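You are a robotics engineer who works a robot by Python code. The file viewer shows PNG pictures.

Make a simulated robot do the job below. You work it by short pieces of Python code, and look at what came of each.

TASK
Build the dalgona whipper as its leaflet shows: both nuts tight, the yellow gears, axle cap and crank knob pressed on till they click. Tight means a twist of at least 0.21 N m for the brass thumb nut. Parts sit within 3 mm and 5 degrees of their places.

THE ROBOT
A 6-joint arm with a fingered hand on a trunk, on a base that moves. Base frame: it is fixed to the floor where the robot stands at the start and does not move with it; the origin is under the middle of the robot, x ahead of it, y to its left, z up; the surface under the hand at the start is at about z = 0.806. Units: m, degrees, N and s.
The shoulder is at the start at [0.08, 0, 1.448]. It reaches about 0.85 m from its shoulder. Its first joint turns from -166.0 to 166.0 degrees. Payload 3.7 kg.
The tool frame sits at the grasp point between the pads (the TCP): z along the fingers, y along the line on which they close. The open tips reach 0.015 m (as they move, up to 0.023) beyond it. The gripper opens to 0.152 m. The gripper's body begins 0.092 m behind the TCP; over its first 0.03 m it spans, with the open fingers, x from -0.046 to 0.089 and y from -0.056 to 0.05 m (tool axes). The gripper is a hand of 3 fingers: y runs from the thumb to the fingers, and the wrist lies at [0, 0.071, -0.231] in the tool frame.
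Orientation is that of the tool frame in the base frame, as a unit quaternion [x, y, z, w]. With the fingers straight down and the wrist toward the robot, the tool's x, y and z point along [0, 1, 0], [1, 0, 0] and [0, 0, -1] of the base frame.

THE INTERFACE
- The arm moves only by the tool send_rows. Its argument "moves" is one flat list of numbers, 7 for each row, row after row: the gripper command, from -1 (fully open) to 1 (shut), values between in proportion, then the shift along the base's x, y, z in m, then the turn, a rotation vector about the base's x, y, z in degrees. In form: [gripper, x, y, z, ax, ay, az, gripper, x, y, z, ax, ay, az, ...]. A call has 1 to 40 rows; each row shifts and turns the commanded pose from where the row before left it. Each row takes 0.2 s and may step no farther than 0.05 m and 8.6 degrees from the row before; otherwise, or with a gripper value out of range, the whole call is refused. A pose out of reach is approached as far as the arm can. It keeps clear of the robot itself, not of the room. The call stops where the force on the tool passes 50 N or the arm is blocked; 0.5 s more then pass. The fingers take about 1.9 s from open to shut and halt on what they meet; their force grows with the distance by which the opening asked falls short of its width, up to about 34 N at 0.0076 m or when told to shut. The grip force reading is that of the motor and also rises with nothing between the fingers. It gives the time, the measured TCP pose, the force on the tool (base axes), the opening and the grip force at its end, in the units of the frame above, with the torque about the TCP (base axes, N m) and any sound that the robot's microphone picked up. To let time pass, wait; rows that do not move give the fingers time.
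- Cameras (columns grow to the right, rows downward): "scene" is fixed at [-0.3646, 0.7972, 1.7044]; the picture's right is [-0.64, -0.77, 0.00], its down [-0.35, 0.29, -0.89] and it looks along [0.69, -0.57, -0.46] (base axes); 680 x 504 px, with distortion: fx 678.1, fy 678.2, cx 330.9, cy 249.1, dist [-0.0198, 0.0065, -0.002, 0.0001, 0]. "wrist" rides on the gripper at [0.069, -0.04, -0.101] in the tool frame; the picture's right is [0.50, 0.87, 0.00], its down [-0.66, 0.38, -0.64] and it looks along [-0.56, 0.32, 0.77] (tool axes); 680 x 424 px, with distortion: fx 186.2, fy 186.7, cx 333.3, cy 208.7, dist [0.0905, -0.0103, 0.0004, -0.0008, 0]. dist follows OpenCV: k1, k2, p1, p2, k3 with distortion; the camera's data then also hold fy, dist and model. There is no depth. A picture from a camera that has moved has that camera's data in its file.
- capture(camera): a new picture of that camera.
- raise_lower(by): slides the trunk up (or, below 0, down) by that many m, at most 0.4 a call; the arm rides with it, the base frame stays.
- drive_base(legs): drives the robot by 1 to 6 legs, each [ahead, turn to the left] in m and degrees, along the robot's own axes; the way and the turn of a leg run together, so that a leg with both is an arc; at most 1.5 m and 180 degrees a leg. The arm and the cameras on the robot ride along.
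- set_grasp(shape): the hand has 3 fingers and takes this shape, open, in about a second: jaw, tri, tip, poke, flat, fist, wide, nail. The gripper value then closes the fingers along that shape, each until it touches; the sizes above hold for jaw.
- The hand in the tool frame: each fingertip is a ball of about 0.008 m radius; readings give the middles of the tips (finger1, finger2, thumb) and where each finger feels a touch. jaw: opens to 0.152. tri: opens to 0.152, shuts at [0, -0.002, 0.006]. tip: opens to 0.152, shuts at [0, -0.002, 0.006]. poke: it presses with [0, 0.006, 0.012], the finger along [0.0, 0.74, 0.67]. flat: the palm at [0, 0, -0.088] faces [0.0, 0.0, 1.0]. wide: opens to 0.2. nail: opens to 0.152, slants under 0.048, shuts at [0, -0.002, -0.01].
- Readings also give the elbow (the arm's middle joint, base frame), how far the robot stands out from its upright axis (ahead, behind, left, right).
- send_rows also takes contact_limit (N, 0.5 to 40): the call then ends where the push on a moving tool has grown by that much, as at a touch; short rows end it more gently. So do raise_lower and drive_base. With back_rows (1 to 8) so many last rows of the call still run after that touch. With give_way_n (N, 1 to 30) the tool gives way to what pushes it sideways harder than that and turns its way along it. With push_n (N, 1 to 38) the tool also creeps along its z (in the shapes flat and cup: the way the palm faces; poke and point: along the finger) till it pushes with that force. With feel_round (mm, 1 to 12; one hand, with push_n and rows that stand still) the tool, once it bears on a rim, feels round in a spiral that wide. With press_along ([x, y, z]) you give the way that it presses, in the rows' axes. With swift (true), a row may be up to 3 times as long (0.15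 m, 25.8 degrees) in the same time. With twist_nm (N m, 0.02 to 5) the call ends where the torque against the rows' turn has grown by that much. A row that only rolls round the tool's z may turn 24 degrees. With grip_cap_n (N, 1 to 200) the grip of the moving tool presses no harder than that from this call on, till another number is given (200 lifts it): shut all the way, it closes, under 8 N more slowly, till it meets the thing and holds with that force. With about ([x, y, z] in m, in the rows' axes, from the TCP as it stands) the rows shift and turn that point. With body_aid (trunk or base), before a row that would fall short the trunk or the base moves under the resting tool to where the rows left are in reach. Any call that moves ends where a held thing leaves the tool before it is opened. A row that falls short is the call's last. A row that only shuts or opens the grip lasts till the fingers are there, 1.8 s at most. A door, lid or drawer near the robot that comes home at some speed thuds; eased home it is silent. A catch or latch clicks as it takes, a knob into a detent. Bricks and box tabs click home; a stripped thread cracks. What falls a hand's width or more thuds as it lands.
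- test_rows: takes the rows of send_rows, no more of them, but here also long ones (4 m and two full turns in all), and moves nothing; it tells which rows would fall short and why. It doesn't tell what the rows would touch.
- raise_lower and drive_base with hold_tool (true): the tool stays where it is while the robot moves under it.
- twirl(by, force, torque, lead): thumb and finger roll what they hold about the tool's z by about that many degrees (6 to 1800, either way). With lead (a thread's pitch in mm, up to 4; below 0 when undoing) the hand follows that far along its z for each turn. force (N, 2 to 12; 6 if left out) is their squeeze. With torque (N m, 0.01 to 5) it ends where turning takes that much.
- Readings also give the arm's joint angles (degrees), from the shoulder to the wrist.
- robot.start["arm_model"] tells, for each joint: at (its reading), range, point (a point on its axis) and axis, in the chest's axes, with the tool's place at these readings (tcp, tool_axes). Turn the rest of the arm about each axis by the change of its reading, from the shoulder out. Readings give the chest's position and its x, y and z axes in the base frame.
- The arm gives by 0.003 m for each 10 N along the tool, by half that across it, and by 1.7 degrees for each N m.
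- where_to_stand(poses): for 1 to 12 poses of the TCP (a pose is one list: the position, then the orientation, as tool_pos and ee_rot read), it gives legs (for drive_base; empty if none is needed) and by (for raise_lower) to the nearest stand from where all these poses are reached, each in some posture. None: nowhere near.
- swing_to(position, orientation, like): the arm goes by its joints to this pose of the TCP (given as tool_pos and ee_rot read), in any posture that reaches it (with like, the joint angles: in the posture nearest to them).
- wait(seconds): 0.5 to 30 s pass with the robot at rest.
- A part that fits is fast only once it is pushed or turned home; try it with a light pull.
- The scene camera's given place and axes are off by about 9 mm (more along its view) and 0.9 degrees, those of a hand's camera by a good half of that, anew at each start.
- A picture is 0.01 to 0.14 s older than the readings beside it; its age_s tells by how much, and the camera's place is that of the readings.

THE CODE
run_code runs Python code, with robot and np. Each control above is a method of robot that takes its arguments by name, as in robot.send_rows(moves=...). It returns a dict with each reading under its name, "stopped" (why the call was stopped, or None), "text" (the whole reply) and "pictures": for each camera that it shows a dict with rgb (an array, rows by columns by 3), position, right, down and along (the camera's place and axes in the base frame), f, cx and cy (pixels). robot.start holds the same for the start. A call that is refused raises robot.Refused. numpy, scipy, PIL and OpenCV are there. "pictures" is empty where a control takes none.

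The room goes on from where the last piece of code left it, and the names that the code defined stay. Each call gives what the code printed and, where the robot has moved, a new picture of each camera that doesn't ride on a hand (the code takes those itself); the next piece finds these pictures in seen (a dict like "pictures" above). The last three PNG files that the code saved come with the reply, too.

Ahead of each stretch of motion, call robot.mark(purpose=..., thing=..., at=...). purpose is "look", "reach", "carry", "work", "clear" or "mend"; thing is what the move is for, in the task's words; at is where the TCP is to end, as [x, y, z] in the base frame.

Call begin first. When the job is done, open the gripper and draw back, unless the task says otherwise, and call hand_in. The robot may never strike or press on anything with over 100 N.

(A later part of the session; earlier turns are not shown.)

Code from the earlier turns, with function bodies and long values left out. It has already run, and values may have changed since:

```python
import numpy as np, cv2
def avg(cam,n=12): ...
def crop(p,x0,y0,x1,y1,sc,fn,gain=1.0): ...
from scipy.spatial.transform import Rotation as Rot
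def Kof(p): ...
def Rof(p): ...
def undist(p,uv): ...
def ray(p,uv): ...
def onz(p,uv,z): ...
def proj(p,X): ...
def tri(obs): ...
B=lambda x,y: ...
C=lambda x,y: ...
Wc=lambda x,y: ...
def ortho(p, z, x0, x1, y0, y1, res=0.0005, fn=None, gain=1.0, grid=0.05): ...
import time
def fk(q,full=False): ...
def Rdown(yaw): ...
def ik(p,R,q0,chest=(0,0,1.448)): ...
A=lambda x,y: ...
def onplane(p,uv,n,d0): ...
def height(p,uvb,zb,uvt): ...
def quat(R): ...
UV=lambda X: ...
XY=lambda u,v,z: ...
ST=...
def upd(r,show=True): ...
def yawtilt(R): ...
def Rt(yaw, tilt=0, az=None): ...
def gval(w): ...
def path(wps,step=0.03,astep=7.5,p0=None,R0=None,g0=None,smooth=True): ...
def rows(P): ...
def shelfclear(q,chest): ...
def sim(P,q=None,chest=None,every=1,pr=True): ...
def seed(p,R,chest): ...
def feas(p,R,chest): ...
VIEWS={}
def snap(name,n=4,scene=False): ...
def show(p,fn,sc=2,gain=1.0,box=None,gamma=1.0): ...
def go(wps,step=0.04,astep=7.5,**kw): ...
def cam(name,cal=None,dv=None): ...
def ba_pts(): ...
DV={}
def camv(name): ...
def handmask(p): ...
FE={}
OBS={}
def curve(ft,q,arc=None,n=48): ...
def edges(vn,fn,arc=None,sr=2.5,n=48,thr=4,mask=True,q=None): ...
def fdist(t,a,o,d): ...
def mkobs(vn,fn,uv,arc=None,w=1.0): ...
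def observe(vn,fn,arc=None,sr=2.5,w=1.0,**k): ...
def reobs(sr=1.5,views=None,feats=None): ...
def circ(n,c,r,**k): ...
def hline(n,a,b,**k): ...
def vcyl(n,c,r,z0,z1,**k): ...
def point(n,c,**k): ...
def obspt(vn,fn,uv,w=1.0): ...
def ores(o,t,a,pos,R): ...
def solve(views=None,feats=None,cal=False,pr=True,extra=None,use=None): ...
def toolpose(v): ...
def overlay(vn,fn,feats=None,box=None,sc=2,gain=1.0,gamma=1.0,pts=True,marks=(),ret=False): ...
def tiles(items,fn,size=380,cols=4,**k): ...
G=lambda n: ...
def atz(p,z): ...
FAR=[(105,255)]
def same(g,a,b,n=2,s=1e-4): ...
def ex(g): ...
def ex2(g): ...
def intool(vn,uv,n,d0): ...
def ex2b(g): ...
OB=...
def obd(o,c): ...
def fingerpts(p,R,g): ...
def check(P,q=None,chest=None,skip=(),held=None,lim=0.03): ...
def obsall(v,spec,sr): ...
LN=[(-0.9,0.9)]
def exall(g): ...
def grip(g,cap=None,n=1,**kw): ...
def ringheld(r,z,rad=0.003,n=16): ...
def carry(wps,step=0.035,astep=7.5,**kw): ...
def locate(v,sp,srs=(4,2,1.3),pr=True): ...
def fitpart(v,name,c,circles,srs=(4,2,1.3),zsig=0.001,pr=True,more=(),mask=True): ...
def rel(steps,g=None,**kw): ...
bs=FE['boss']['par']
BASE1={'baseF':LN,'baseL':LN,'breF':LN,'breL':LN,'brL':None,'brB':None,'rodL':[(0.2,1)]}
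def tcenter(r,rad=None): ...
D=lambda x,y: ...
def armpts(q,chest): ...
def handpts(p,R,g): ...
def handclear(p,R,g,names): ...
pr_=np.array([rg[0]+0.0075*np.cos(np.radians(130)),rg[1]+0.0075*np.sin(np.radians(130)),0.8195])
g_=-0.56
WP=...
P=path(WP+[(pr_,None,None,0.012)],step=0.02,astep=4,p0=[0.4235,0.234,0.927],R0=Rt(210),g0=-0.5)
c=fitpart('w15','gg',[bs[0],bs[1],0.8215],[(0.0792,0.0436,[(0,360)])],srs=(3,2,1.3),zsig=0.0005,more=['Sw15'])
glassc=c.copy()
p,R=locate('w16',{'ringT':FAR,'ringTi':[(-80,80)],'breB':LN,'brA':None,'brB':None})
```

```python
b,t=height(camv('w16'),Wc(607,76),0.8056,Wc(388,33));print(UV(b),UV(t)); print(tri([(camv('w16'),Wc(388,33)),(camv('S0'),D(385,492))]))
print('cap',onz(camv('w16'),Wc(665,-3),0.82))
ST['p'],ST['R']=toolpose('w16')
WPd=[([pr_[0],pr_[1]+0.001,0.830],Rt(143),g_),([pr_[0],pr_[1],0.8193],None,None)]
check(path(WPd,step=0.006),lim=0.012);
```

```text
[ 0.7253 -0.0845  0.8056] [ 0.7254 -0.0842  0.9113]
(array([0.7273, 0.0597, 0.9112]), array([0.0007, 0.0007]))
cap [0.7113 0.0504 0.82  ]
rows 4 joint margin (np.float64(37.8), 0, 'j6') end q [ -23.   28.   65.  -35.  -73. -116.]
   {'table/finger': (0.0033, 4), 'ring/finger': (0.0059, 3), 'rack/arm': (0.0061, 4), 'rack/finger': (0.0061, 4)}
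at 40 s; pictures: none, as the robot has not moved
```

```python
r=go(WPd,step=0.011,contact_limit=4)
if not r['stopped']:
    r=grip(1,7); print(tcenter(r))
snap('w17')
p,R=locate('w17',{'brR':None,'breR':LN,'breB':LN})
RINGC=[(0,0.0458,[(95,165),(195,265)]),(0,0.0367,[(-80,80)])]
c=fitpart('w17','rr',p+R@np.r_[tcenter(r)[:2],0.0035],RINGC,srs=(4,2,1.3),zsig=0.001); print('in tool',R.T@(c-p))
overlay('w17','a.png',[k[1] for k in OBS if k[0]=='w17']+['rr_0','rr_1'],gamma=0.8)
```

```text
t 41.6 p [0.7224 0.1321 0.8208] yaw 142.72 tilt 0.11 F [-0.3, 0.7, 0.3] T [-0.03, -0.01, -0.01] w 0.1166 gf 0.1 q [-22.6, 28.1, 0.0, 65.1, -35.2, -73.9, -116.1] STOP: None
   > joints allow a turn about the tool's z of: [60.0, -40.0]
t 43.5 p [0.7224 0.132  0.8211] yaw 142.72 tilt 0.11 F [0.8, -0.7, -0.2] T [-0.03, -0.05, 0.0] w 0.0876 gf 7.2 q [-22.6, 28.1, 0.0, 65.2, -35.3, -73.9, -116.1] STOP: None
   > mean force: [0.06, 0.08, -0.14]
   > touch: [[0.0393, 0.0219, 0.0063], [-0.0377, 0.0207, 0.006], [-0.0006, -0.049, 0.0063]]
   > joints allow a turn about the tool's z of: [60.0, -40.0]
   tips [[0.0436, 0.0247, 0.0059], [-0.0428, 0.0253, 0.0059], [0.0007, -0.0543, 0.006]]
[ 0.0012 -0.0033  0.0457]
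w17 dtool mm [-2.1  1.2 -1.3] deg [-0.06 -0.17 -0.02] sd [0.6 0.4 0.6]
   {'brR': (35, 0.51), 'breR': (28, 0.17)}
   tool [0.7203 0.1332 0.8198] yaw 142.70 tilt 0.13 z axis [ 0.0021  0.0007 -1.    ]
rr [0.7221 0.1309 0.8156] sd [0.08 0.11 0.17] [(25, -0.02, 0.11), (29, 0.03, 0.14)]
in tool [ 0.0007 -0.0028  0.0042]
at 44 s; pictures: scene, a.png
```

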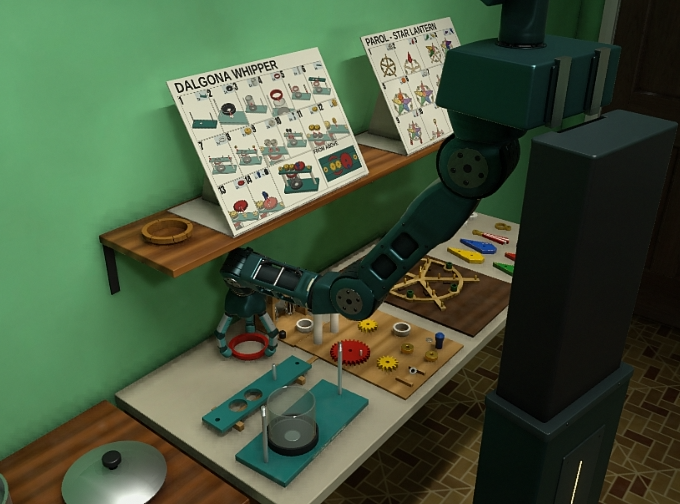

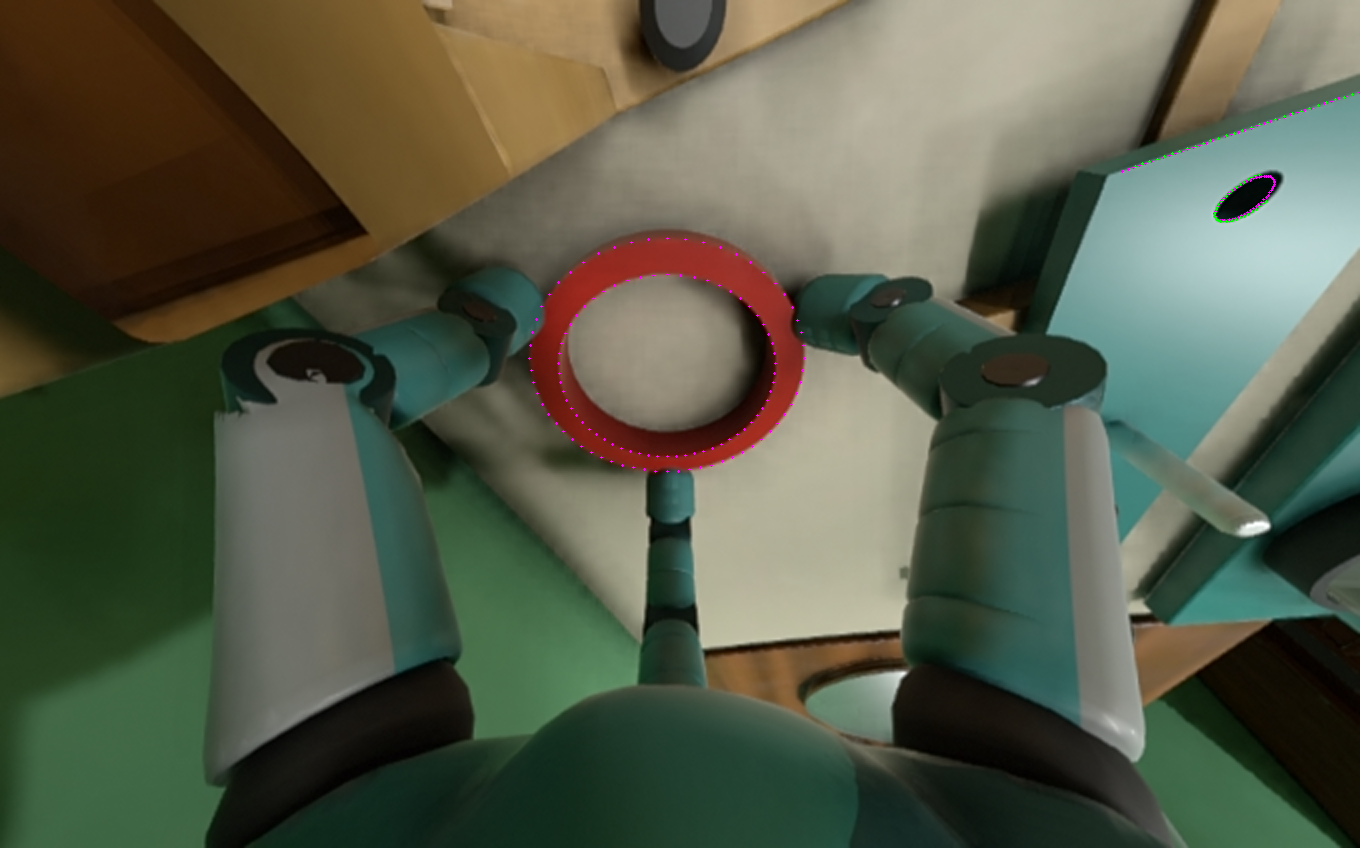

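```python
OB.pop('ring',None)
gh=gval(0.0876); ring_t=np.array([0.0008,-0.0029,0.0042])
ST['p']=np.array([0.7212,0.1327,0.8202]);ST['R']=Rt(142.7)
tg=np.array([glassc[0],glassc[1],0.93])-Rt(208)@np.r_[ring_t[:2],0]
WP=[([0.713,0.150,0.842],Rt(143),gh,0.015),([0.675,0.205,0.851],Rt(148,3,190),None),([0.62,0.238,0.868],Rt(163,5,190),None),([0.565,0.24,0.905],Rt(180),None),([0.51,0.234,0.932],Rt(198),None),(tg,Rt(208),None,0.03)]
P=path(WP,step=0.02,astep=4,g0=gh);check(P,held=ringheld(0.037,0.016)+ringheld(0.043,0.008));
```

```text
rows 23 joint margin (np.float64(11.4), 23, 'j4') end q [ -61.   -4.  136.  -20.  -96. -156.]
   {'table/held': (-0.0003, 0), 'table/finger': (0.0042, 0), 'shelf/arm': (0.0047, 7), 'rack/arm': (0.0074, 0), 'rack/finger': (0.0079, 0), 'glass/held': (0.009, 23), 'glass/finger': (0.014, 23), 'wh1/arm': (0.016, 0), 'bridge/finger': (0.0179, 7), 'axle/finger': (0.0189, 8), 'bridge/held': (0.019, 9), 'rack/held': (0.0243, 0), 'wh1/finger': (0.0259, 0), 'rodL/finger': (0.0261, 22), 'rodL/held': (0.0262, 23), 'axle/held': (0.0295, 12)}
at 44 s; pictures: none, as the robot has not moved
```

```python
WP[1]=([0.675,0.205,0.846],Rt(148,4,190),None);WP[2]=([0.62,0.238,0.864],Rt(163,6,190),None)
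P=path(WP,step=0.02,astep=4,g0=gh);check(P,held=ringheld(0.037,0.016)+ringheld(0.043,0.008),lim=0.016);
robot.mark(purpose='carry',thing='red ring',at=[float(tg[0]),float(tg[1]),0.913])
r=carry(WP,step=0.03)
snap('w18',scene=True)
p,R=locate('w18',BASE1);print(tcenter(r))
c=fitpart('w18','rr',p+R@ring_t,RINGC,srs=(3,2,1.3),zsig=0.0005); print('in tool',R.T@(c-p)); print('to glass',glassc-c)
circ('glrim',glassc+[0,0,0.0792],0.0436,tmp=True)
overlay('w18','a.png',[k[1] for k in OBS if k[0]=='w18']+['rr_0','rr_1','glrim'],gamma=0.8)
```

```text
rows 23 joint margin (np.float64(11.4), 23, 'j4') end q [ -61.   -4.  136.  -20.  -96. -156.]
   {'table/held': (-0.0003, 0), 'table/finger': (0.0042, 0), 'rack/arm': (0.0074, 0), 'rack/finger': (0.0079, 0), 'glass/held': (0.009, 23), 'shelf/arm': (0.0113, 7), 'bridge/finger': (0.0132, 7), 'glass/finger': (0.014, 23), 'bridge/held': (0.0142, 9)}
t 47.5 p [0.4205 0.2335 0.9304] yaw 207.99 tilt 0.11 F [0.6, 0.0, -1.0] T [0.01, 0.0, -0.02] w 0.0869 gf 7.3 q [-60.6, -4.1, 0.0, 135.6, -20.3, -96.0, -155.9] STOP: None
   > touch: [[0.0377, 0.022, 0.0056], [-0.0382, 0.0208, 0.0055], [-0.0006, -0.0482, 0.0062]]
   > joints allow a turn about the tool's z of: [40.0, -10.0]
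w18 dtool mm [-0.7 -1.3  0.6] deg [-0.03 -0.   -0.  ] sd [0.4 0.3 0.2]
   {'baseF': (41, 0.08), 'baseL': (22, 0.05), 'breF': (15, 0.18), 'breL': (44, 0.04), 'brL': (48, 0.18), 'brB': (19, 0.1), 'rodL': (25, 0.12)}
   tool [0.4198 0.2322 0.931 ] yaw 207.99 tilt 0.10 z axis [-0.0017  0.0005 -1.    ]
[ 0.0001 -0.0031  0.0452]
rr [0.4241 0.2337 0.9265] sd [0.09 0.09 0.16] [(25, 0.01, 0.09), (29, -0.02, 0.15)]
in tool [ 0.0006 -0.0045  0.0045]
to glass [-0.0004  0.0009 -0.104 ]
at 48 s; pictures: scene, a.png
```

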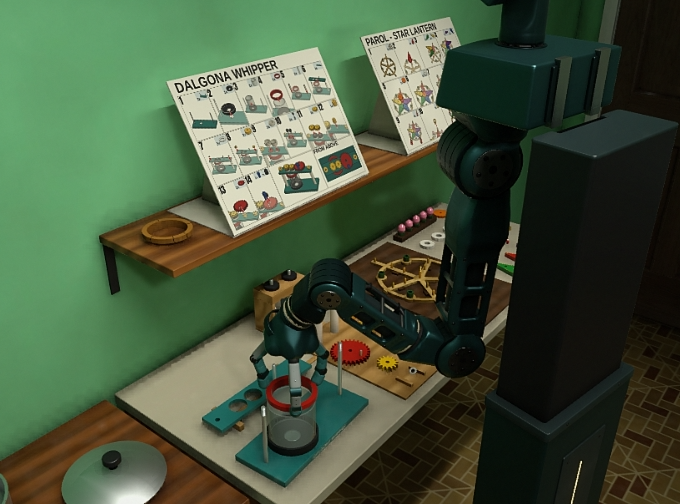

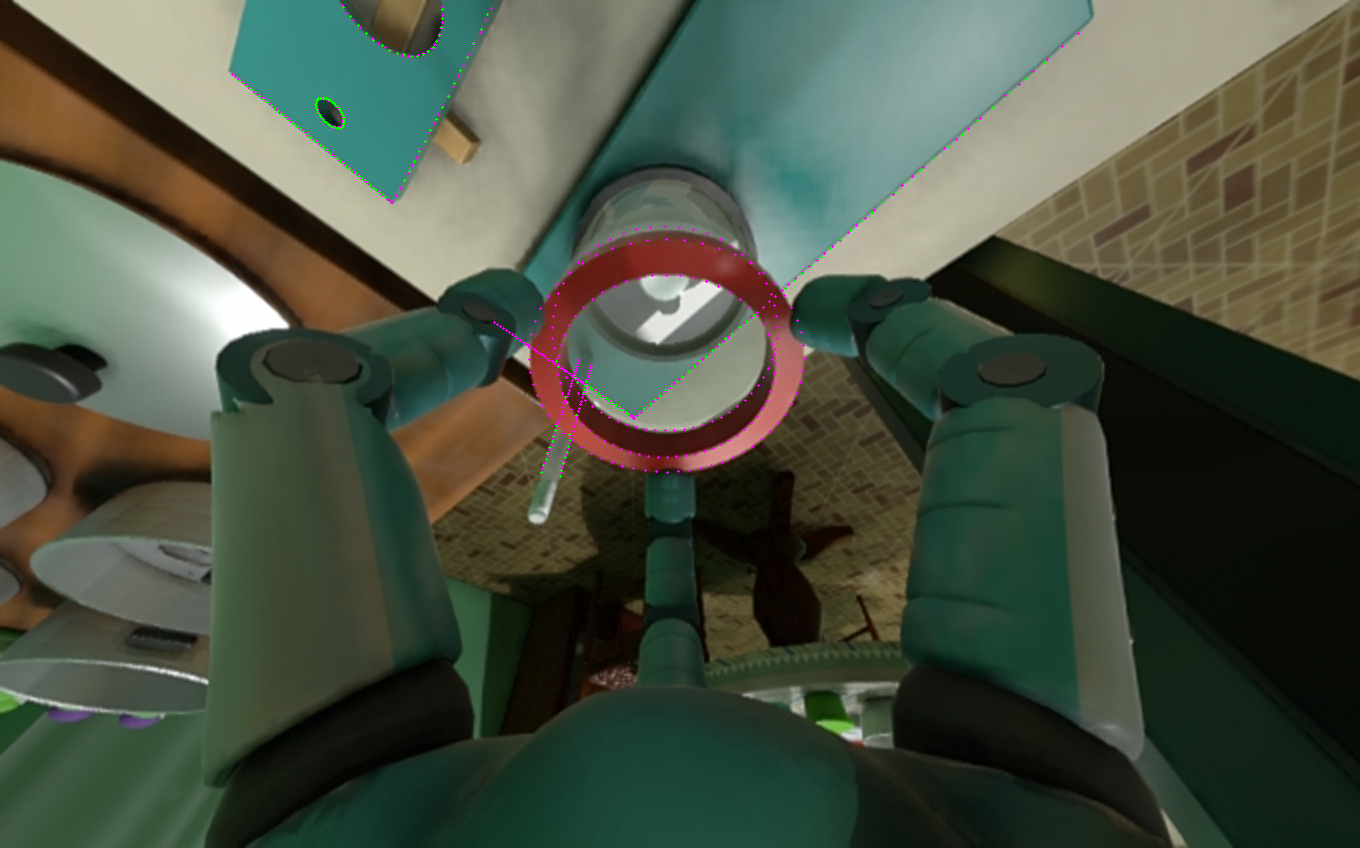

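```python
for n,v in VIEWS.items():
    if v['f']<300:
        Rm=v['tool_R'].T@Rof(v); print(n,(v['tool_R'].T@(v['position']-v['tool_p'])*1000).round(1),np.degrees(Rot.from_matrix(Rm@(VIEWS['w0']['tool_R'].T@Rof(VIEWS['w0'])).T).as_rotvec()).round(2))
r1=robot.capture(camera='wrist');print(r1['text'],r1['taken'],r1['pictures']['wrist']['position'],VIEWS['w18']['position'])
```

```text
w0 [ 69.6 -37.8 -99.8] [0. 0. 0.]
w1 [  69.5  -38.2 -101.2] [-0.13 -0.18 -0.1 ]
w2 [  68.1  -40.5 -100.3] [-0.3  -0.12  0.09]
w3 [ 67.4 -39.5 -99.2] [-0.07 -0.32  0.05]
w4 [ 69.4 -41.2 -99.7] [-0.23 -0.04 -0.  ]
w5 [ 67.6 -39.7 -99.9] [-0.05 -0.02  0.06]
w6 [  69.9  -40.5 -100.1] [-0.19 -0.03 -0.02]
w7 [ 67.3 -40.  -99. ] [-0.03 -0.15  0.15]
w8 [ 68.2 -40.4 -99.6] [-0.15 -0.03  0.04]
w9 [  68.1  -41.6 -101.1] [-0.15 -0.08  0.  ]
w10 [ 69.1 -40.6 -99.5] [-0.15 -0.2   0.02]
w11 [ 69.6 -40.  -99.6] [-0.03 -0.23 -0.03]
w12 [  70.1  -40.5 -100.4] [-0.34 -0.02  0.04]
w13 [ 71.4 -41.5 -98. ] [-0.14 -0.08  0.06]
w14 [ 68.7 -39.9 -99.3] [-0.16 -0.2   0.06]
w15 [  69.8  -39.7 -100. ] [-0.16 -0.12 -0.  ]
w16 [  69.8  -40.6 -101. ] [-0.23  0.03 -0.04]
w17 [  68.7  -40.2 -100.5] [-0.07 -0.17 -0.05]
w18 [ 68.8 -41.9 -99.8] [-0.17 -0.2   0.03]
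taken  [0.49   0.1923 1.03  ] [0.49   0.1923 1.03  ]
at 48 s; pictures: none, as the robot has not moved
```

```python
ws=[v for v in VIEWS.values() if v['f']<300]
MT=np.mean([v['tool_R'].T@(v['position']-v['tool_p']) for v in ws],0); MR=Rot.from_matrix([v['tool_R'].T@Rof(v) for v in ws]).mean().as_matrix(); print(MT)
def rigid(v):
    if v.get('rigid'): return
    Rb=Rof(v)@MR.T; Rm=Rot.from_matrix([Rb,v['tool_R']]).mean().as_matrix()
    pb=np.array(v['position'])-Rm@MT; pm=(pb+v['tool_p'])/2
    v['raw']=(v['tool_p'].copy(),pb); v['tool_p'],v['tool_R']=pm,Rm; v['position']=pm+Rm@MT; v['right'],v['down'],v['along']=(Rm@MR).T; v['rigid']=True
for v in ws: rigid(v)
_snap=snap
def snap(name,n=4,scene=False):
    p=_snap(name,n,scene); rigid(p); DV.pop(name,None); ST['p'],ST['R']=p['tool_p'].copy(),p['tool_R'].copy(); return p
SIGV=np.array([0.0007,0.0007,0.0007,0.002,0.002,0.002])
WV=['w0','w1','w2','w3','w4','w5','w6','w8','w9','w10','w13','w14','w15','w16','w17','w18']
for k in [k for k in OBS if k[0] in('w11','w12')]: OBS.pop(k)
for k in OBS:
    if k[1] in('brL','brR','breF'): OBS[k]['w']=0.5
def exall2(g): return np.r_[exall(g),same(g,'ringT','ringTi',3)]
fs=[f for f in FE if not FE[f].get('tmp') and f!='ringB']
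t0=time.time();res=solve(WV,fs,cal=True,extra=exall2,pr=['boss','rodL','rodR','baseF','matF','brL','brR','brA','brB','holdB']);print(time.time()-t0)
for v in ['w17','w18']:
    p,R=toolpose(v);c=fitpart(v,'rr',p+R@ring_t,RINGC,srs=(3,2,1.3),zsig=0.0005); print('in tool',R.T@(c-p))
glassc=fitpart('w15','gg',[bs[0],bs[1],0.8215],[(0.0792,0.0436,[(0,360)])],srs=(3,2,1.3),zsig=0.0005,more=['Sw15'])
print('to glass',glassc-c)
```

```text
[ 0.069  -0.0402 -0.0999]
cal w [-0.0018  0.0041  0.0006 -0.0043  0.0077 -0.0035] [0.0004 0.0008 0.0008 0.0009 0.0013 0.0014] 
cal s [-0.0027  0.0001  0.0085  0.0006  0.005   0.0014]
w0 dtool mm [-0.2  0.4  0.2] deg [ 0.02  0.01 -0.01] sd [0.6 0.6 0.5]
w1 dtool mm [-0.7 -0.5 -0.2] deg [-0.04  0.04  0.1 ] sd [0.5 0.5 0.4]
w2 dtool mm [ 0.6  0.6 -0.5] deg [0.02 0.03 0.02] sd [0.5 0.5 0.4]
w3 dtool mm [-0.3  0.2  0.7] deg [ 0.08 -0.05 -0.03] sd [0.5 0.5 0.5]
w4 dtool mm [-0.  -0.4 -0.1] deg [ 0.01 -0.07  0.01] sd [0.5 0.5 0.3]
w5 dtool mm [0.9 0.4 0.3] deg [-0.05  0.06  0.05] sd [0.3 0.3 0.2]
w6 dtool mm [-0.3 -0.3 -1. ] deg [ 0.01  0.   -0.04] sd [0.5 0.5 0.4]
w8 dtool mm [0.3 0.1 0. ] deg [-0.08  0.08 -0.03] sd [0.3 0.3 0.2]
w9 dtool mm [ 0.2  0.1 -0.2] deg [-0.05  0.07 -0.02] sd [0.4 0.3 0.3]
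w10 dtool mm [0.5 0.2 0.2] deg [ 0.01 -0.05 -0.04] sd [0.5 0.3 0.3]
w13 dtool mm [-0.8 -0.1  0.2] deg [ 0.01  0.03 -0.01] sd [0.3 0.3 0.2]
w14 dtool mm [ 0.3 -0.3  1.2] deg [ 0.03 -0.02  0.02] sd [0.3 0.3 0.2]
w15 dtool mm [-0.2 -0.7 -0.1] deg [-0.03 -0.01 -0.  ] sd [0.4 0.4 0.3]
w16 dtool mm [-0.2  0.1 -0.4] deg [ 0.   -0.01 -0.  ] sd [0.5 0.4 0.5]
w17 dtool mm [ 0.2  0.5 -0.2] deg [ 0.   -0.01 -0.02] sd [0.7 0.5 0.6]
w18 dtool mm [-0.2 -0.3  0.4] deg [ 0.   -0.03  0.02] sd [0.4 0.4 0.3]
boss [0.4225 0.2356 0.8211 0.0137] sd [0.4 0.4 1.1 0.1] {'w2': 0.18, 'w3': 0.08, 'w4': 0.07, 'w5': 0.1, 'w8': 0.09, 'w10': 0.17}
brA [0.5664 0.2259 0.8223 0.0187] sd [0.4 0.4 1.1 0.1] {'w2': 0.16, 'w3': 0.09, 'w4': 0.15, 'w5': 0.1, 'S0': 0.09}
brB [0.5583 0.267  0.8223 0.0188] sd [0.5 0.4 1.1 0. ] {'w2': 0.27, 'w3': 0.09, 'w4': 0.09, 'w5': 0.12, 'S0': 0.09, 'w6': 0.09, 'w10': 0.1, 'w13': 0.08, 'w14': 0.07, 'w15': 0.04, 'w18': 0.09}
brL [0.5478 0.32   0.8224 0.0046] sd [0.5 0.5 1.1 0. ] {'w4': 0.16, 'w5': 0.25, 'w8': 0.12, 'w9': 0.1, 'w10': 0.21, 'w13': 0.07, 'w14': 0.16, 'w15': 0.07, 'w18': 0.06}
brR [0.5925 0.0948 0.8224 0.0045] sd [0.6 0.5 1.1 0.1] {'w2': 0.18, 'w17': 0.07}
baseF [ 0.3775  0.1823  0.8158 -1.3099] sd [ 5.2 19.3  1.1  1.9] {'w2': 0.24, 'w3': 0.28, 'w4': 0.19, 'w5': 0.14, 'S0': 0.18, 'w8': 0.05, 'w9': 0.09, 'w13': 0.14, 'w14': 0.07, 'w15': 0.09, 'w18': 0.08}
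matF [ 0.3985 -0.1329  0.8055 -1.3729] sd [ 4.  19.6  0.9  2.7] {'w0': 0.15, 'w2': 0.13}
rodL [0.4036 0.3078 0.0041 0.825 ] sd [0.5 0.5 0. ] {'w3': 0.12, 'w4': 0.15, 'w5': 0.13, 'S0': 0.35, 'w8': 0.08, 'w9': 0.08, 'w10': 0.14, 'w13': 0.11, 'w14': 0.08, 'w15': 0.14, 'w18': 0.13}
rodR [0.4631 0.0859 0.0039 0.825 ] sd [0.3 0.5 0.1] {'w1': 0.09, 'w2': 0.09, 'S0': 0.13}
holdB [0.6996 0.3503 0.8009 0.049 ] sd [0.7 0.7 1.1 0.2] {'w3': 0.09, 'S0': 0.06, 'w4': 0.16, 'w6': 0.06}
13.943042039871216
rr [0.7237 0.1304 0.8168] sd [0.08 0.12 0.17] [(25, 0.01, 0.08), (29, 0.01, 0.17)]
in tool [ 0.0011 -0.0021  0.0045]
rr [0.4234 0.2338 0.9265] sd [0.09 0.09 0.15] [(25, 0.02, 0.09), (29, -0.02, 0.14)]
in tool [ 0.001  -0.0022  0.0042]
gg [0.4236 0.2342 0.8226] sd [0.2  0.14 0.23] [(57, 0.05, 0.29), (61, 0.28, 0.38)]
to glass [ 0.0002  0.0004 -0.1039]
at 48 s; pictures: none, as the robot has not moved
```

```python
r=rel([(0.0002,0.0004,-0.006),(0,0,-0.005),(0,0,-0.004),(0,0,-0.003),(0,0,-0.002),(0,0,-0.002)],contact_limit=3.5)
snap('w19',scene=True)
p,R=locate('w19',BASE1)
c=fitpart('w19','rr',p+R@[0.001,-0.0022,0.0042],RINGC,srs=(3,2,1.3),zsig=0.0005); print('in tool',R.T@(c-p)); print('to glass',glassc-c)
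overlay('w19','a.png',[],box=(200,80,480,300),sc=4,gamma=0.8)
show(VIEWS['Sw19'],'b.png',9,box=(240,360,350,470),gamma=0.7)
```

```text
t 49.1 p [0.4212 0.2345 0.9154] yaw 207.90 tilt 0.36 F [-0.1, -0.6, 0.6] T [0.0, -0.02, 0.01] w 0.087 gf 7.1 q [-60.5, -5.5, 0.0, 133.3, -20.0, -92.5, -154.6] STOP: stopped in row 5: the force on the tool changed by as much as was asked; the commanded pose now lies on the row's line, as far along as the tool got
   > touch: [[0.0376, 0.0218, 0.0057], [-0.038, 0.0206, 0.0065], [-0.001, -0.0477, 0.0064]]
   > joints allow a turn about the tool's z of: [40.0, -10.0]
   > stopped in row 5: the force on the tool changed by as much as was asked; the commanded pose now lies on the row's line, as far along as the tool got
w19 dtool mm [-0.4 -0.2  0. ] deg [-0.01  0.03 -0.02] sd [0.3 0.3 0.2]
   {'baseF': (39, 0.07), 'baseL': (22, 0.43), 'breF': (14, 0.12), 'breL': (44, 0.02), 'brL': (48, 0.06), 'brB': (17, 0.06), 'rodL': (27, 0.09)}
   tool [0.421  0.2342 0.9157] yaw 207.92 tilt 0.38 z axis [-0.0065  0.0013 -1.    ]
rr [0.4233 0.2343 0.9116] sd [0.1  0.09 0.16] [(25, 0.06, 0.11), (29, -0.02, 0.15)]
in tool [ 0.001  -0.0021  0.004 ]
to glass [ 0.0002 -0.0001 -0.089 ]
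at 49 s; pictures: scene, a.png, b.png
```

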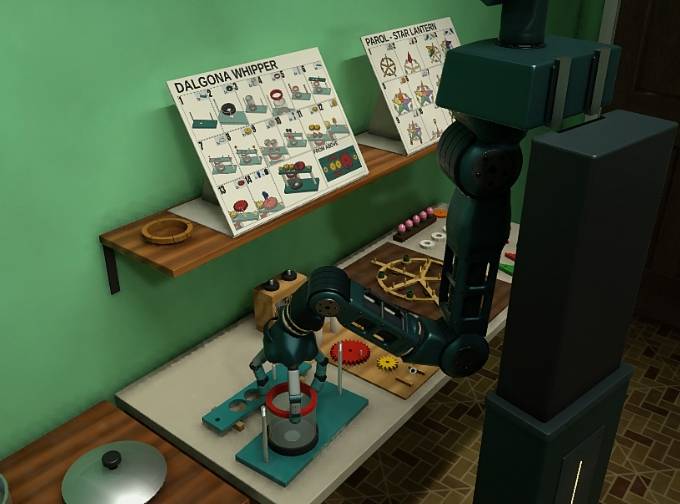

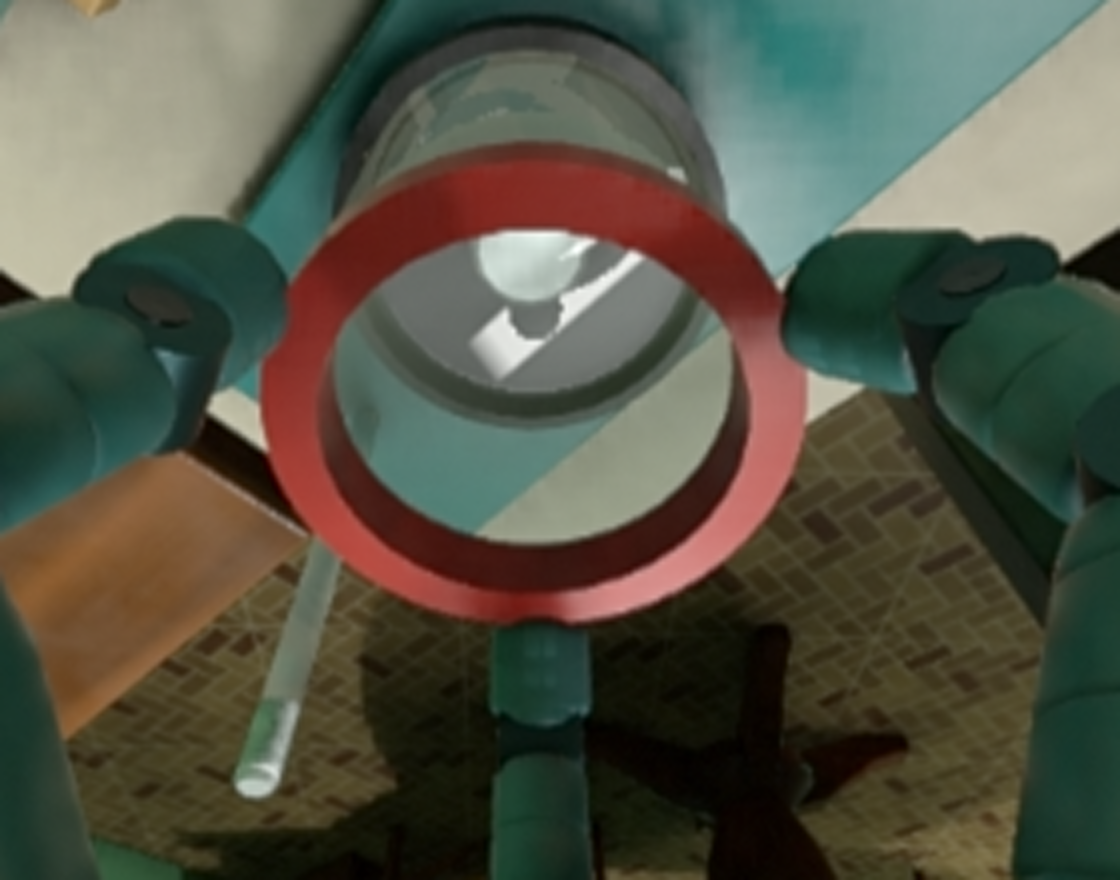

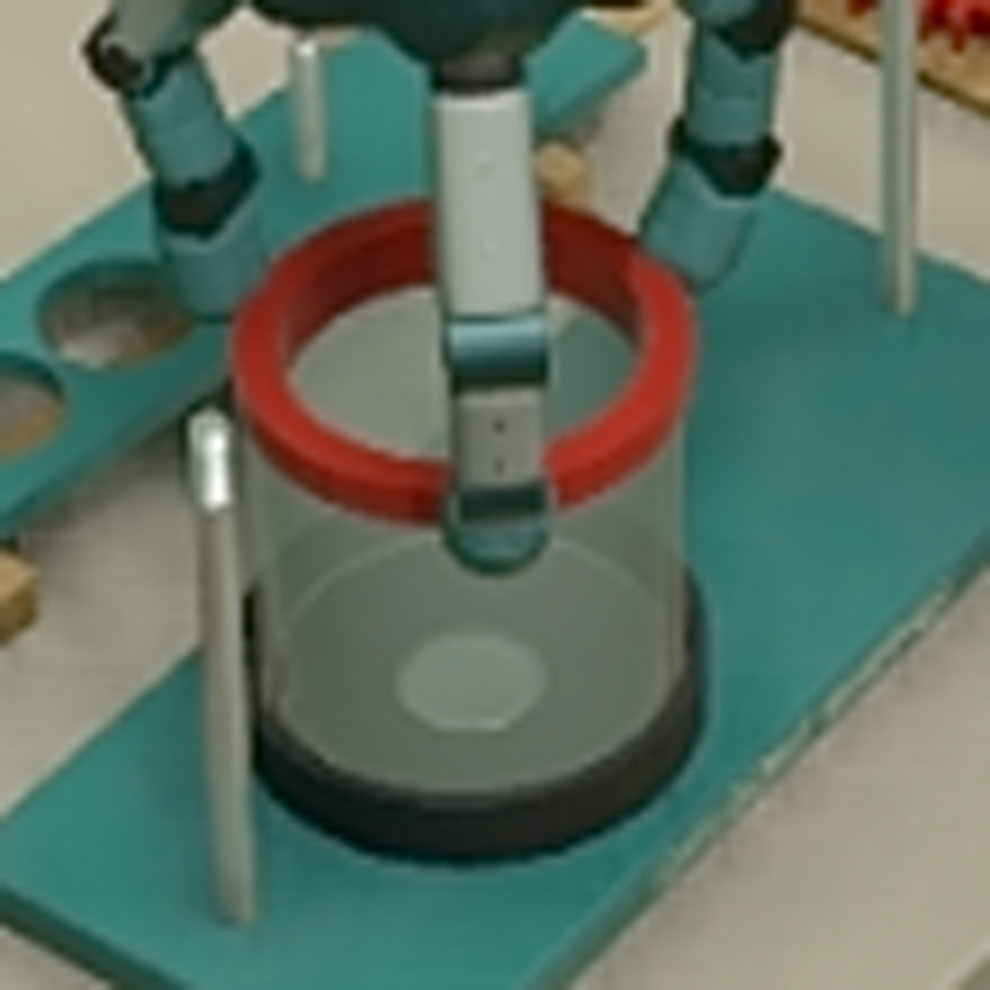

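```python
robot.mark(purpose='clear',thing='red ring',at=[0.421,0.234,1.025])
r=grip(-0.42)
r=upd(robot.raise_lower(by=0.11));print(r['chest position'],r['trunk travel left (down, up)'])
snap('w20',scene=True)
p,R=locate('w20',dict(BASE1,baseR=LN,rodR=None,breB=LN,brA=None))
c=fitpart('w20','rr',[glassc[0],glassc[1],0.9115],[(0,0.0458,[(100,260)]),(0,0.0367,[(-80,80)])],srs=(2,1.3),zsig=0.002,more=['Sw20'])
OB['glass']=('c',c[0],c[1],0.046,0.912)
for n in ['sp1','sp2']:
    g=G(n);circ(n+'T',atz(g,0.9075),0.0095);vcyl(n,g,0.0095,0.815,0.895);circ(n+'I',atz(g,0.9075),0.0047)
    for v in ['S0','w1','w2']:
        observe(v,n,sr=2)
    for v in ['S0','w1' if n=='sp2' else 'w2']: observe(v,n+'T',sr=1.5,n=32);observe(v,n+'I',sr=1.2,n=24)
fs=['sp1','sp1T','sp1I','sp2','sp2T','sp2I']
exs=lambda g:np.r_[same(g,'sp1','sp1T'),same(g,'sp2','sp2T'),same(g,'sp1T','sp1I',3),same(g,'sp2T','sp2I',3),(g('sp1T')[2]-g('sp2T')[2])/1e-4]
solve(None,fs,extra=exs,pr=False);reobs(1.2,feats=fs);solve(None,fs,extra=exs)
overlay('w20','a.png',[k[1] for k in OBS if k[0]=='w20']+['rr_0','rr_1'],gamma=0.8)
show(VIEWS['Sw20'],'b.png',9,box=(240,360,350,470),gamma=0.7)
```

```text
t 50.4 p [0.4212 0.2345 0.9149] yaw 207.90 tilt 0.36 F [0.4, -0.2, -0.3] T [0.02, -0.01, 0.0] w 0.1051 gf 0.0 q [-60.5, -5.5, 0.0, 133.2, -19.9, -92.4, -154.6] STOP: None
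   > mean force: [-0.17, -0.2, 0.54]
   > joints allow a turn about the tool's z of: [40.0, -10.0]
   tips [[0.0539, 0.031, 0.0064], [-0.0542, 0.0309, 0.0057], [0.0, -0.0616, 0.0063]]
t 52.3 p [0.419  0.2345 1.0236] yaw 207.90 tilt 0.36 F [0.4, -0.4, -0.2] T [0.03, 0.03, -0.02] w 0.1051 gf 0.1 q [-60.7, -5.6, 0.0, 133.0, -20.1, -92.3, -154.4] STOP: None
[0.167, 0.0002, 1.4672] [-0.827, 0.013]
w20 dtool mm [0.  0.2 0.3] deg [-0.01 -0.01 -0.02] sd [0.5 0.5 0.3]
   {'baseF': (41, 0.21), 'baseL': (41, 0.08), 'breF': (15, 1.14), 'breL': (44, 0.05), 'brL': (48, 0.12), 'brB': (24, 0.1), 'rodL': (39, 0.29), 'breB': (5, 0.11)}
   tool [0.42   0.2345 1.024 ] yaw 207.95 tilt 0.36 z axis [-0.0061  0.0008 -1.    ]
rr [0.4231 0.2347 0.9106] sd [0.09 0.1  0.16] [(29, 0.01, 0.07), (29, 0.01, 0.07), (29, 0.04, 0.08), (28, 0.03, 0.07)]
sp1 [ 0.6427 -0.0023  0.0098  0.815 ] sd [0.2 0.1 0.1] {'S0': 0.22, 'w1': 0.09, 'w2': 0.14}
sp1T [ 0.6427 -0.0023  0.9062  0.0101] sd [0.2 0.1 0.1 0.1] {'S0': 0.07, 'w2': 0.1}
sp1I [ 0.6427 -0.0023  0.9062  0.0041] sd [0.2 0.1 0.1 0.1] {'S0': 0.12, 'w2': 0.05}
sp2 [ 0.6543 -0.0611  0.0098  0.815 ] sd [0.2 0.1 0.1] {'S0': 0.18, 'w1': 0.22, 'w2': 0.15}
sp2T [ 0.6543 -0.0611  0.9061  0.0102] sd [0.2 0.1 0.1 0.1] {'S0': 0.07, 'w1': 0.11}
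sp2I [ 0.6543 -0.0611  0.9061  0.0042] sd [0.2 0.1 0.1 0.1] {'S0': 0.14, 'w1': 0.07}
at 52 s; pictures: scene, a.png, b.png
```

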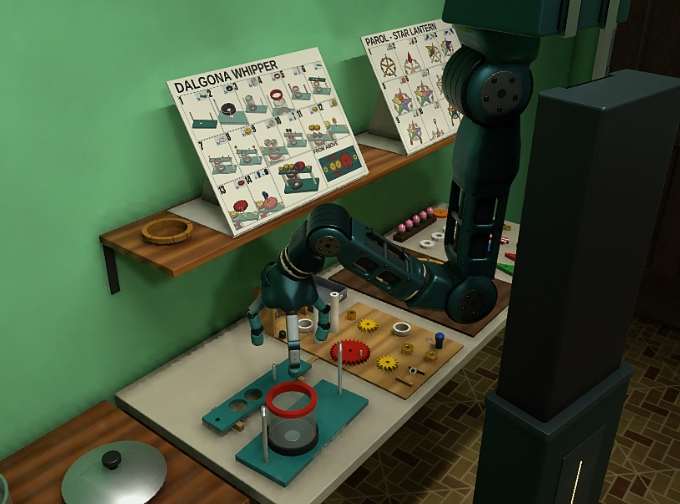

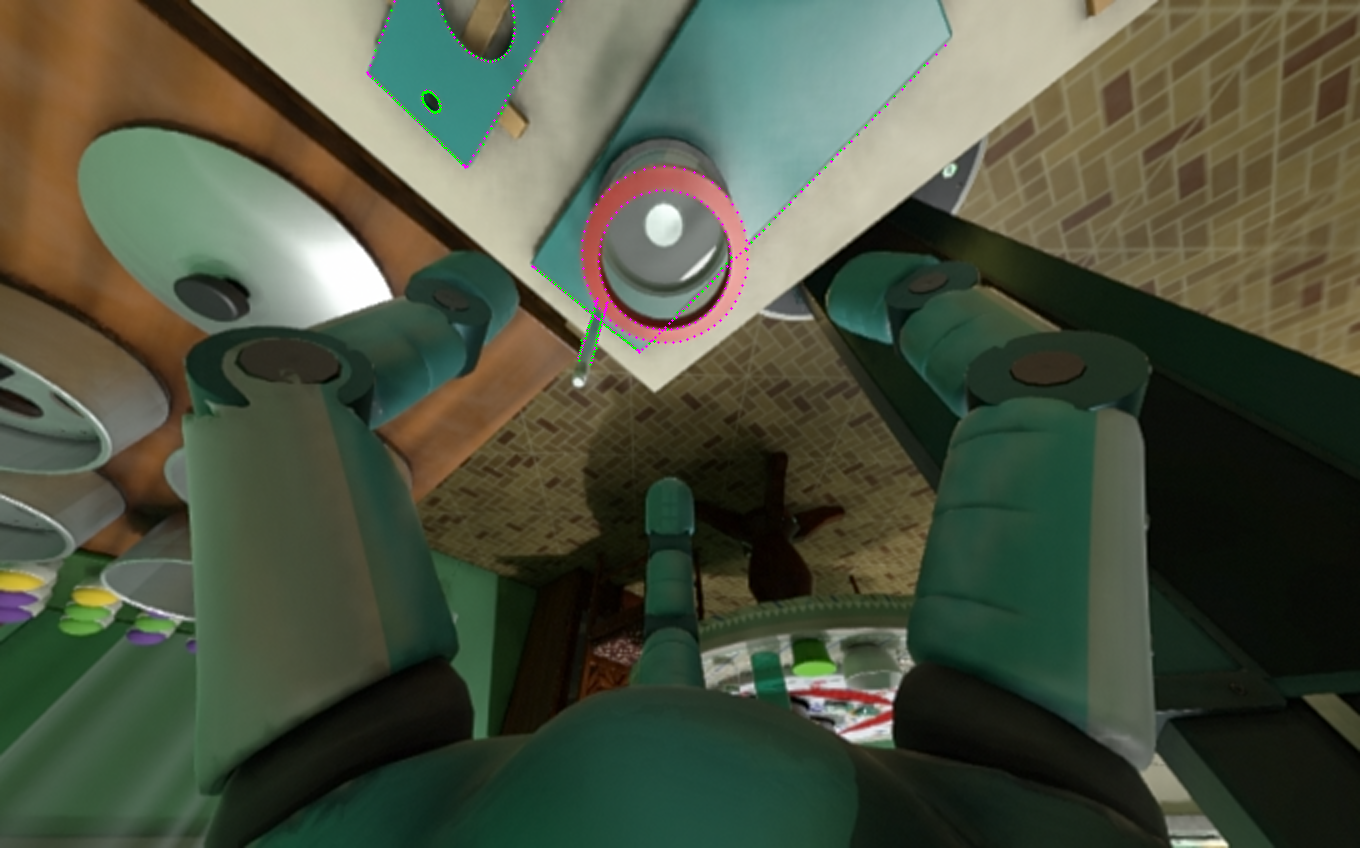

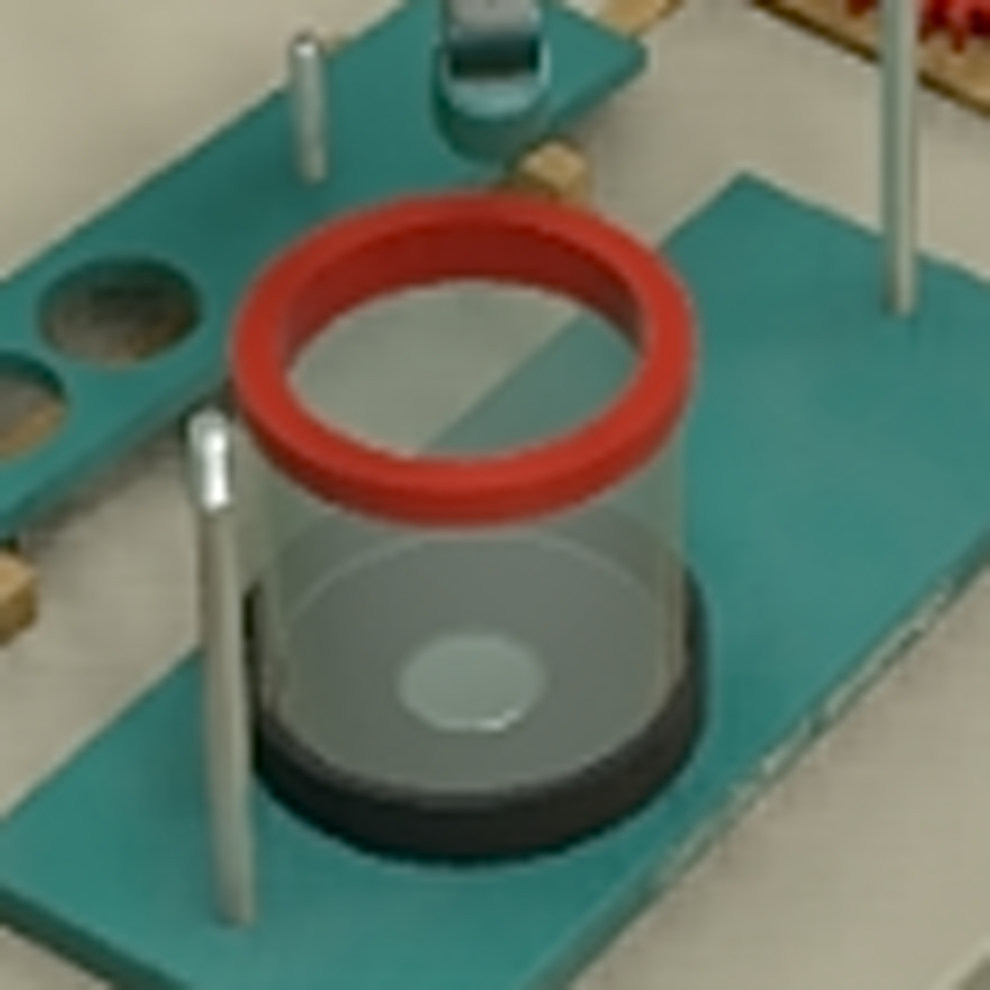

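```python
s1=FE['sp1T']['par'].copy();s2=FE['sp2T']['par'].copy()
OB['sp1']=('c',s1[0],s1[1],0.01,0.9065);OB['sp2']=('c',s2[0],s2[1],0.01,0.9065)
OB['rodL']=('c',*FE['rodL']['par'][:2],0.004,0.943);OB['rodR']=('c',*FE['rodR']['par'][:2],0.004,0.943)
g_=gval(0.046)
WP=[([0.50,0.125,1.0],Rt(180),0.0),([0.575,0.03,0.95],Rt(161),g_),([0.625,0.002,0.925],Rt(156),g_),([s1[0],s1[1],0.908],Rt(155),g_)]
check(path(WP+[([s1[0],s1[1],0.891],None,None)],step=0.012,astep=4));
```

```text
rows 34 joint margin (np.float64(13.6), 4, 'j4') end q [  -5.    6.   90.  -21.  -61. -146.]
   {'sp1/finger': (0.0032, 30), 'shelf/arm': (0.0149, 30), 'sp2/finger': (0.0287, 34)}
at 52 s; pictures: none, as the robot has not moved
```

```python
WP[2]=([0.635,-0.0005,0.925],Rt(156),g_)
check(path(WP,step=0.012,astep=4));
robot.mark(purpose='reach',thing='white spacer tube',at=[float(s1[0]),float(s1[1]),0.891])
r=go(WP,step=0.035)
snap('w21',scene=True)
p,R=locate('w21',{'sp1':[(0,0.9)],'sp1T':None,'sp2T':None,'brR':None,'breR':LN,'breB':LN})
print('sp1 in tool',R.T@(s1[:3]-p),s1[:3]-p)
overlay('w21','a.png',gamma=0.8)
```

```text
rows 31 joint margin (np.float64(13.6), 4, 'j4') end q [  -5.    6.   94.  -21.  -65. -147.]
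   {'sp1/finger': (0.0083, 28), 'shelf/arm': (0.0083, 29), 'sp2/finger': (0.0298, 31)}
t 55.2 p [ 0.6443 -0.0014  0.9094] yaw 155.09 tilt 0.26 F [-0.2, 0.7, -0.8] T [-0.01, 0.01, -0.02] w 0.044 gf 0.1 q [-4.8, 5.8, 0.0, 93.8, -20.8, -64.7, -147.3] STOP: None
   > joints allow a turn about the tool's z of: [90.0, -10.0]
w21 dtool mm [-0.1 -0.3 -0.1] deg [-0.02 -0.02  0.01] sd [0.2 0.1 0.2]
   {'sp1': (44, 0.28), 'sp1T': (48, 0.2), 'sp2T': (47, 0.43), 'brR': (48, 0.18), 'breR': (44, 0.1)}
   tool [ 0.6442 -0.0022  0.9097] yaw 155.07 tilt 0.35 z axis [ 0.005  -0.0035 -1.    ]
sp1 in tool [0.0007 0.0013 0.0035] [-0.0015 -0.0001 -0.0035]
at 55 s; pictures: scene, a.png
```

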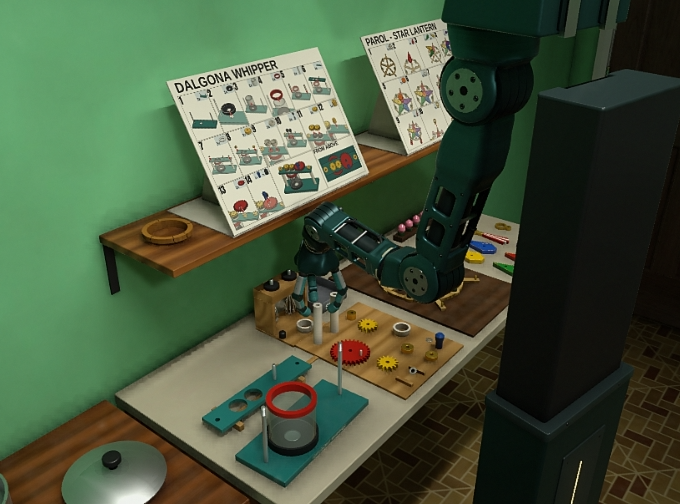

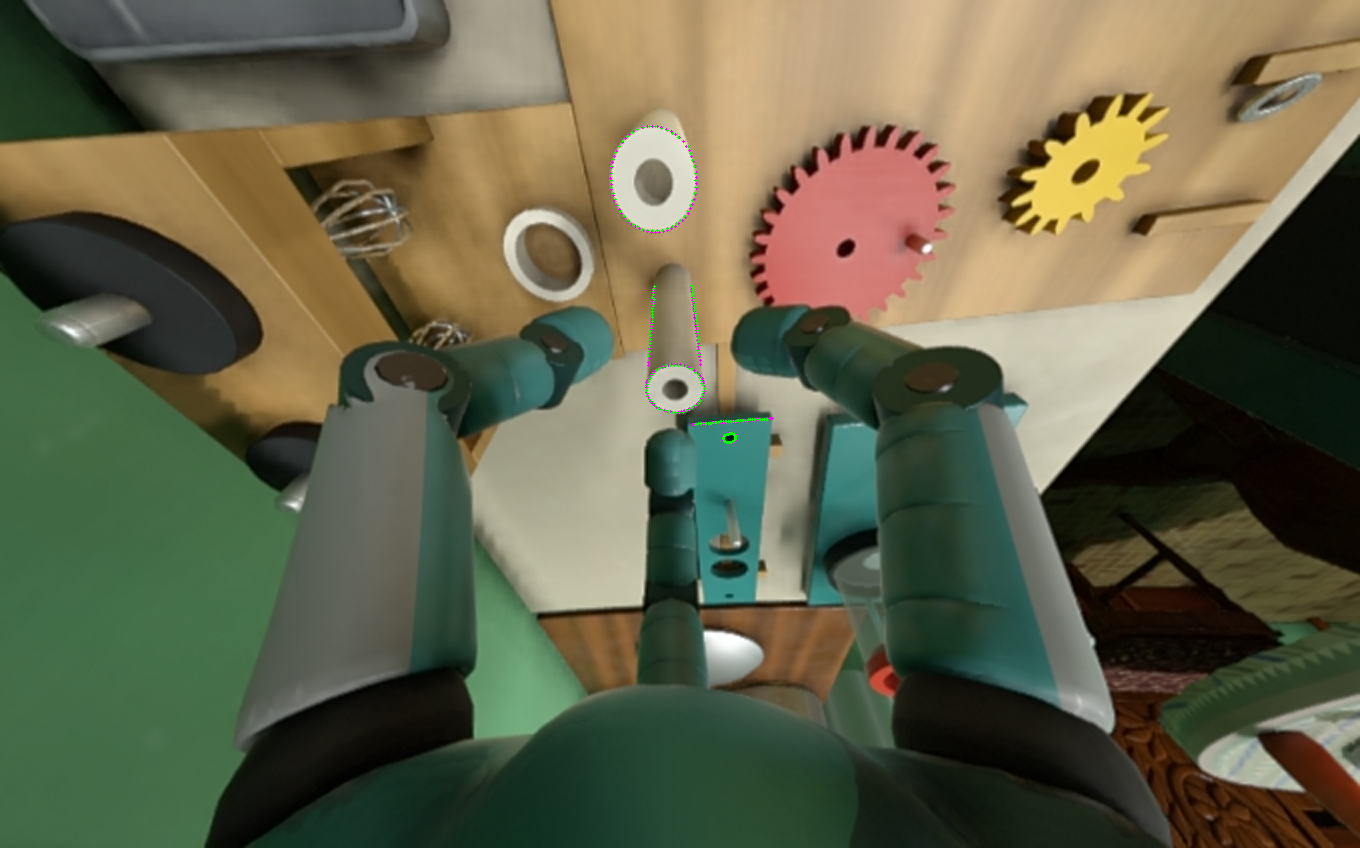

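```python
r=rel([(-0.0015,-0.0001,-0.010,0,0,0,gval(0.04)),(0,0,-0.0085,0,0,0,gval(0.034))])
r=grip(1,10);print(tcenter(r))
snap('w22',scene=True)
p,R=locate('w22',{'sp2T':None,'brR':None,'breR':LN,'baseR':LN})
c=fitpart('w22','ss',s1[:3],[(0,0.0101,[(0,360)])],srs=(3,2,1.3),zsig=0.0002); print('in tool',R.T@(c-p))
overlay('w22','a.png',[k[1] for k in OBS if k[0]=='w22']+['ss_0','sp1'],gamma=0.8)
```

```text
t 56.1 p [ 0.6423 -0.0022  0.8909] yaw 155.00 tilt 0.23 F [-0.6, -0.6, 0.0] T [-0.01, -0.01, -0.02] w 0.0352 gf 4.6 q [-4.8, 5.6, 0.0, 90.2, -21.5, -61.3, -145.7] STOP: None
   > joints allow a turn about the tool's z of: [110.0, -20.0]
t 57.5 p [ 0.6418 -0.0028  0.8909] yaw 155.00 tilt 0.23 F [0.0, -0.2, 0.4] T [-0.02, -0.01, -0.01] w 0.0144 gf 10.3 q [-4.8, 5.6, 0.0, 90.0, -21.5, -61.2, -145.7] STOP: None
   > mean force: [0.15, 0.05, -0.07]
   > touch: [[0.0096, 0.0045, 0.0062], [-0.008, 0.0064, 0.0063], [0.0009, -0.009, 0.006]]
   > joints allow a turn about the tool's z of: [110.0, -20.0]
   tips [[0.0136, 0.0081, 0.0058], [-0.0125, 0.0082, 0.0058], [0.0002, -0.0144, 0.006]]
[0.0003 0.0009 0.0099]
w22 dtool mm [-0.  -0.2  1.4] deg [-0.12  0.01 -0.01] sd [0.1 0.1 0.3]
   {'sp2T': (48, 0.15), 'brR': (48, 0.17), 'breR': (37, 0.1), 'baseR': (17, 0.23)}
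   tool [ 0.6422 -0.0024  0.8919] yaw 155.00 tilt 0.36 z axis [ 0.0025 -0.0057 -1.    ]
Traceback (most recent call last):
  File "code53", line 6, in <module>
    c=fitpart('w22','ss',s1[:3],[(0,0.0101,[(0,360)])],srs=(3,2,1.3),zsig=0.0002); print('in tool',R.T@(c-p))
  File "code26", line 23, in fitpart
    if pr: print(name,c,'sd',(np.sqrt(np.diag(np.linalg.inv(s.jac.T@s.jac)))*1000).round(2),[(len(o['uv']),round(float(np.median(ores(o,'circle',[c[0],c[1],c[2]+dz,r],pos,R))),2),round(float(np.median(np.abs(ores(o,'circle',[c[0],c[1],c[2]+dz,r],pos,R)))),2)) for o,dz,r,pos,R,_,_ in ob])
                                              ~~~~~~~~~~~~~^^^^^^^^^^^^^^^
numpy.linalg.LinAlgError: Singular matrix
at 58 s; pictures: scene
```

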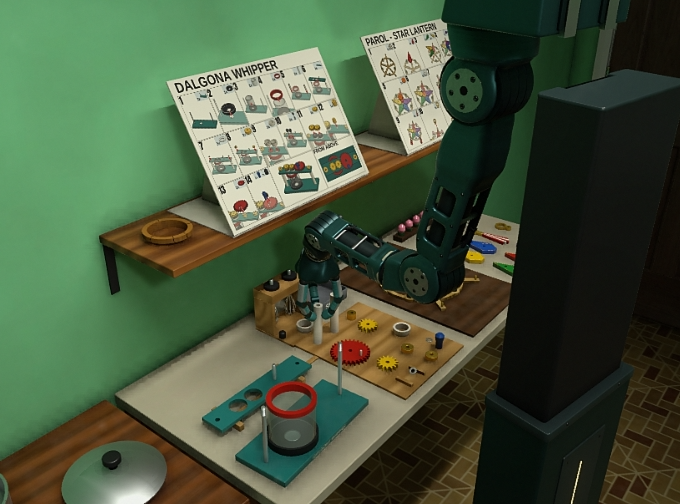

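```python
c=fitpart('w22','ss',s1[:3],[(0,0.0101,[(0,360)])],srs=(3,2,1.3),zsig=0.0002,mask=False); print('in tool',R.T@(c-p))
circ('sB',atz(s1,0.8057),0.0099,tmp=True)
overlay('w22','a.png',['ss_0','sB','sp2T'],box=(240,40,440,280),sc=5,gamma=0.9)
```

```text
ss [ 0.6403 -0.0013  0.9072] sd [0.17 0.72 0.8 ] [(57, 0.17, 0.22)]
in tool [-0.0001  0.0021 -0.0153]
at 58 s; pictures: a.png
```

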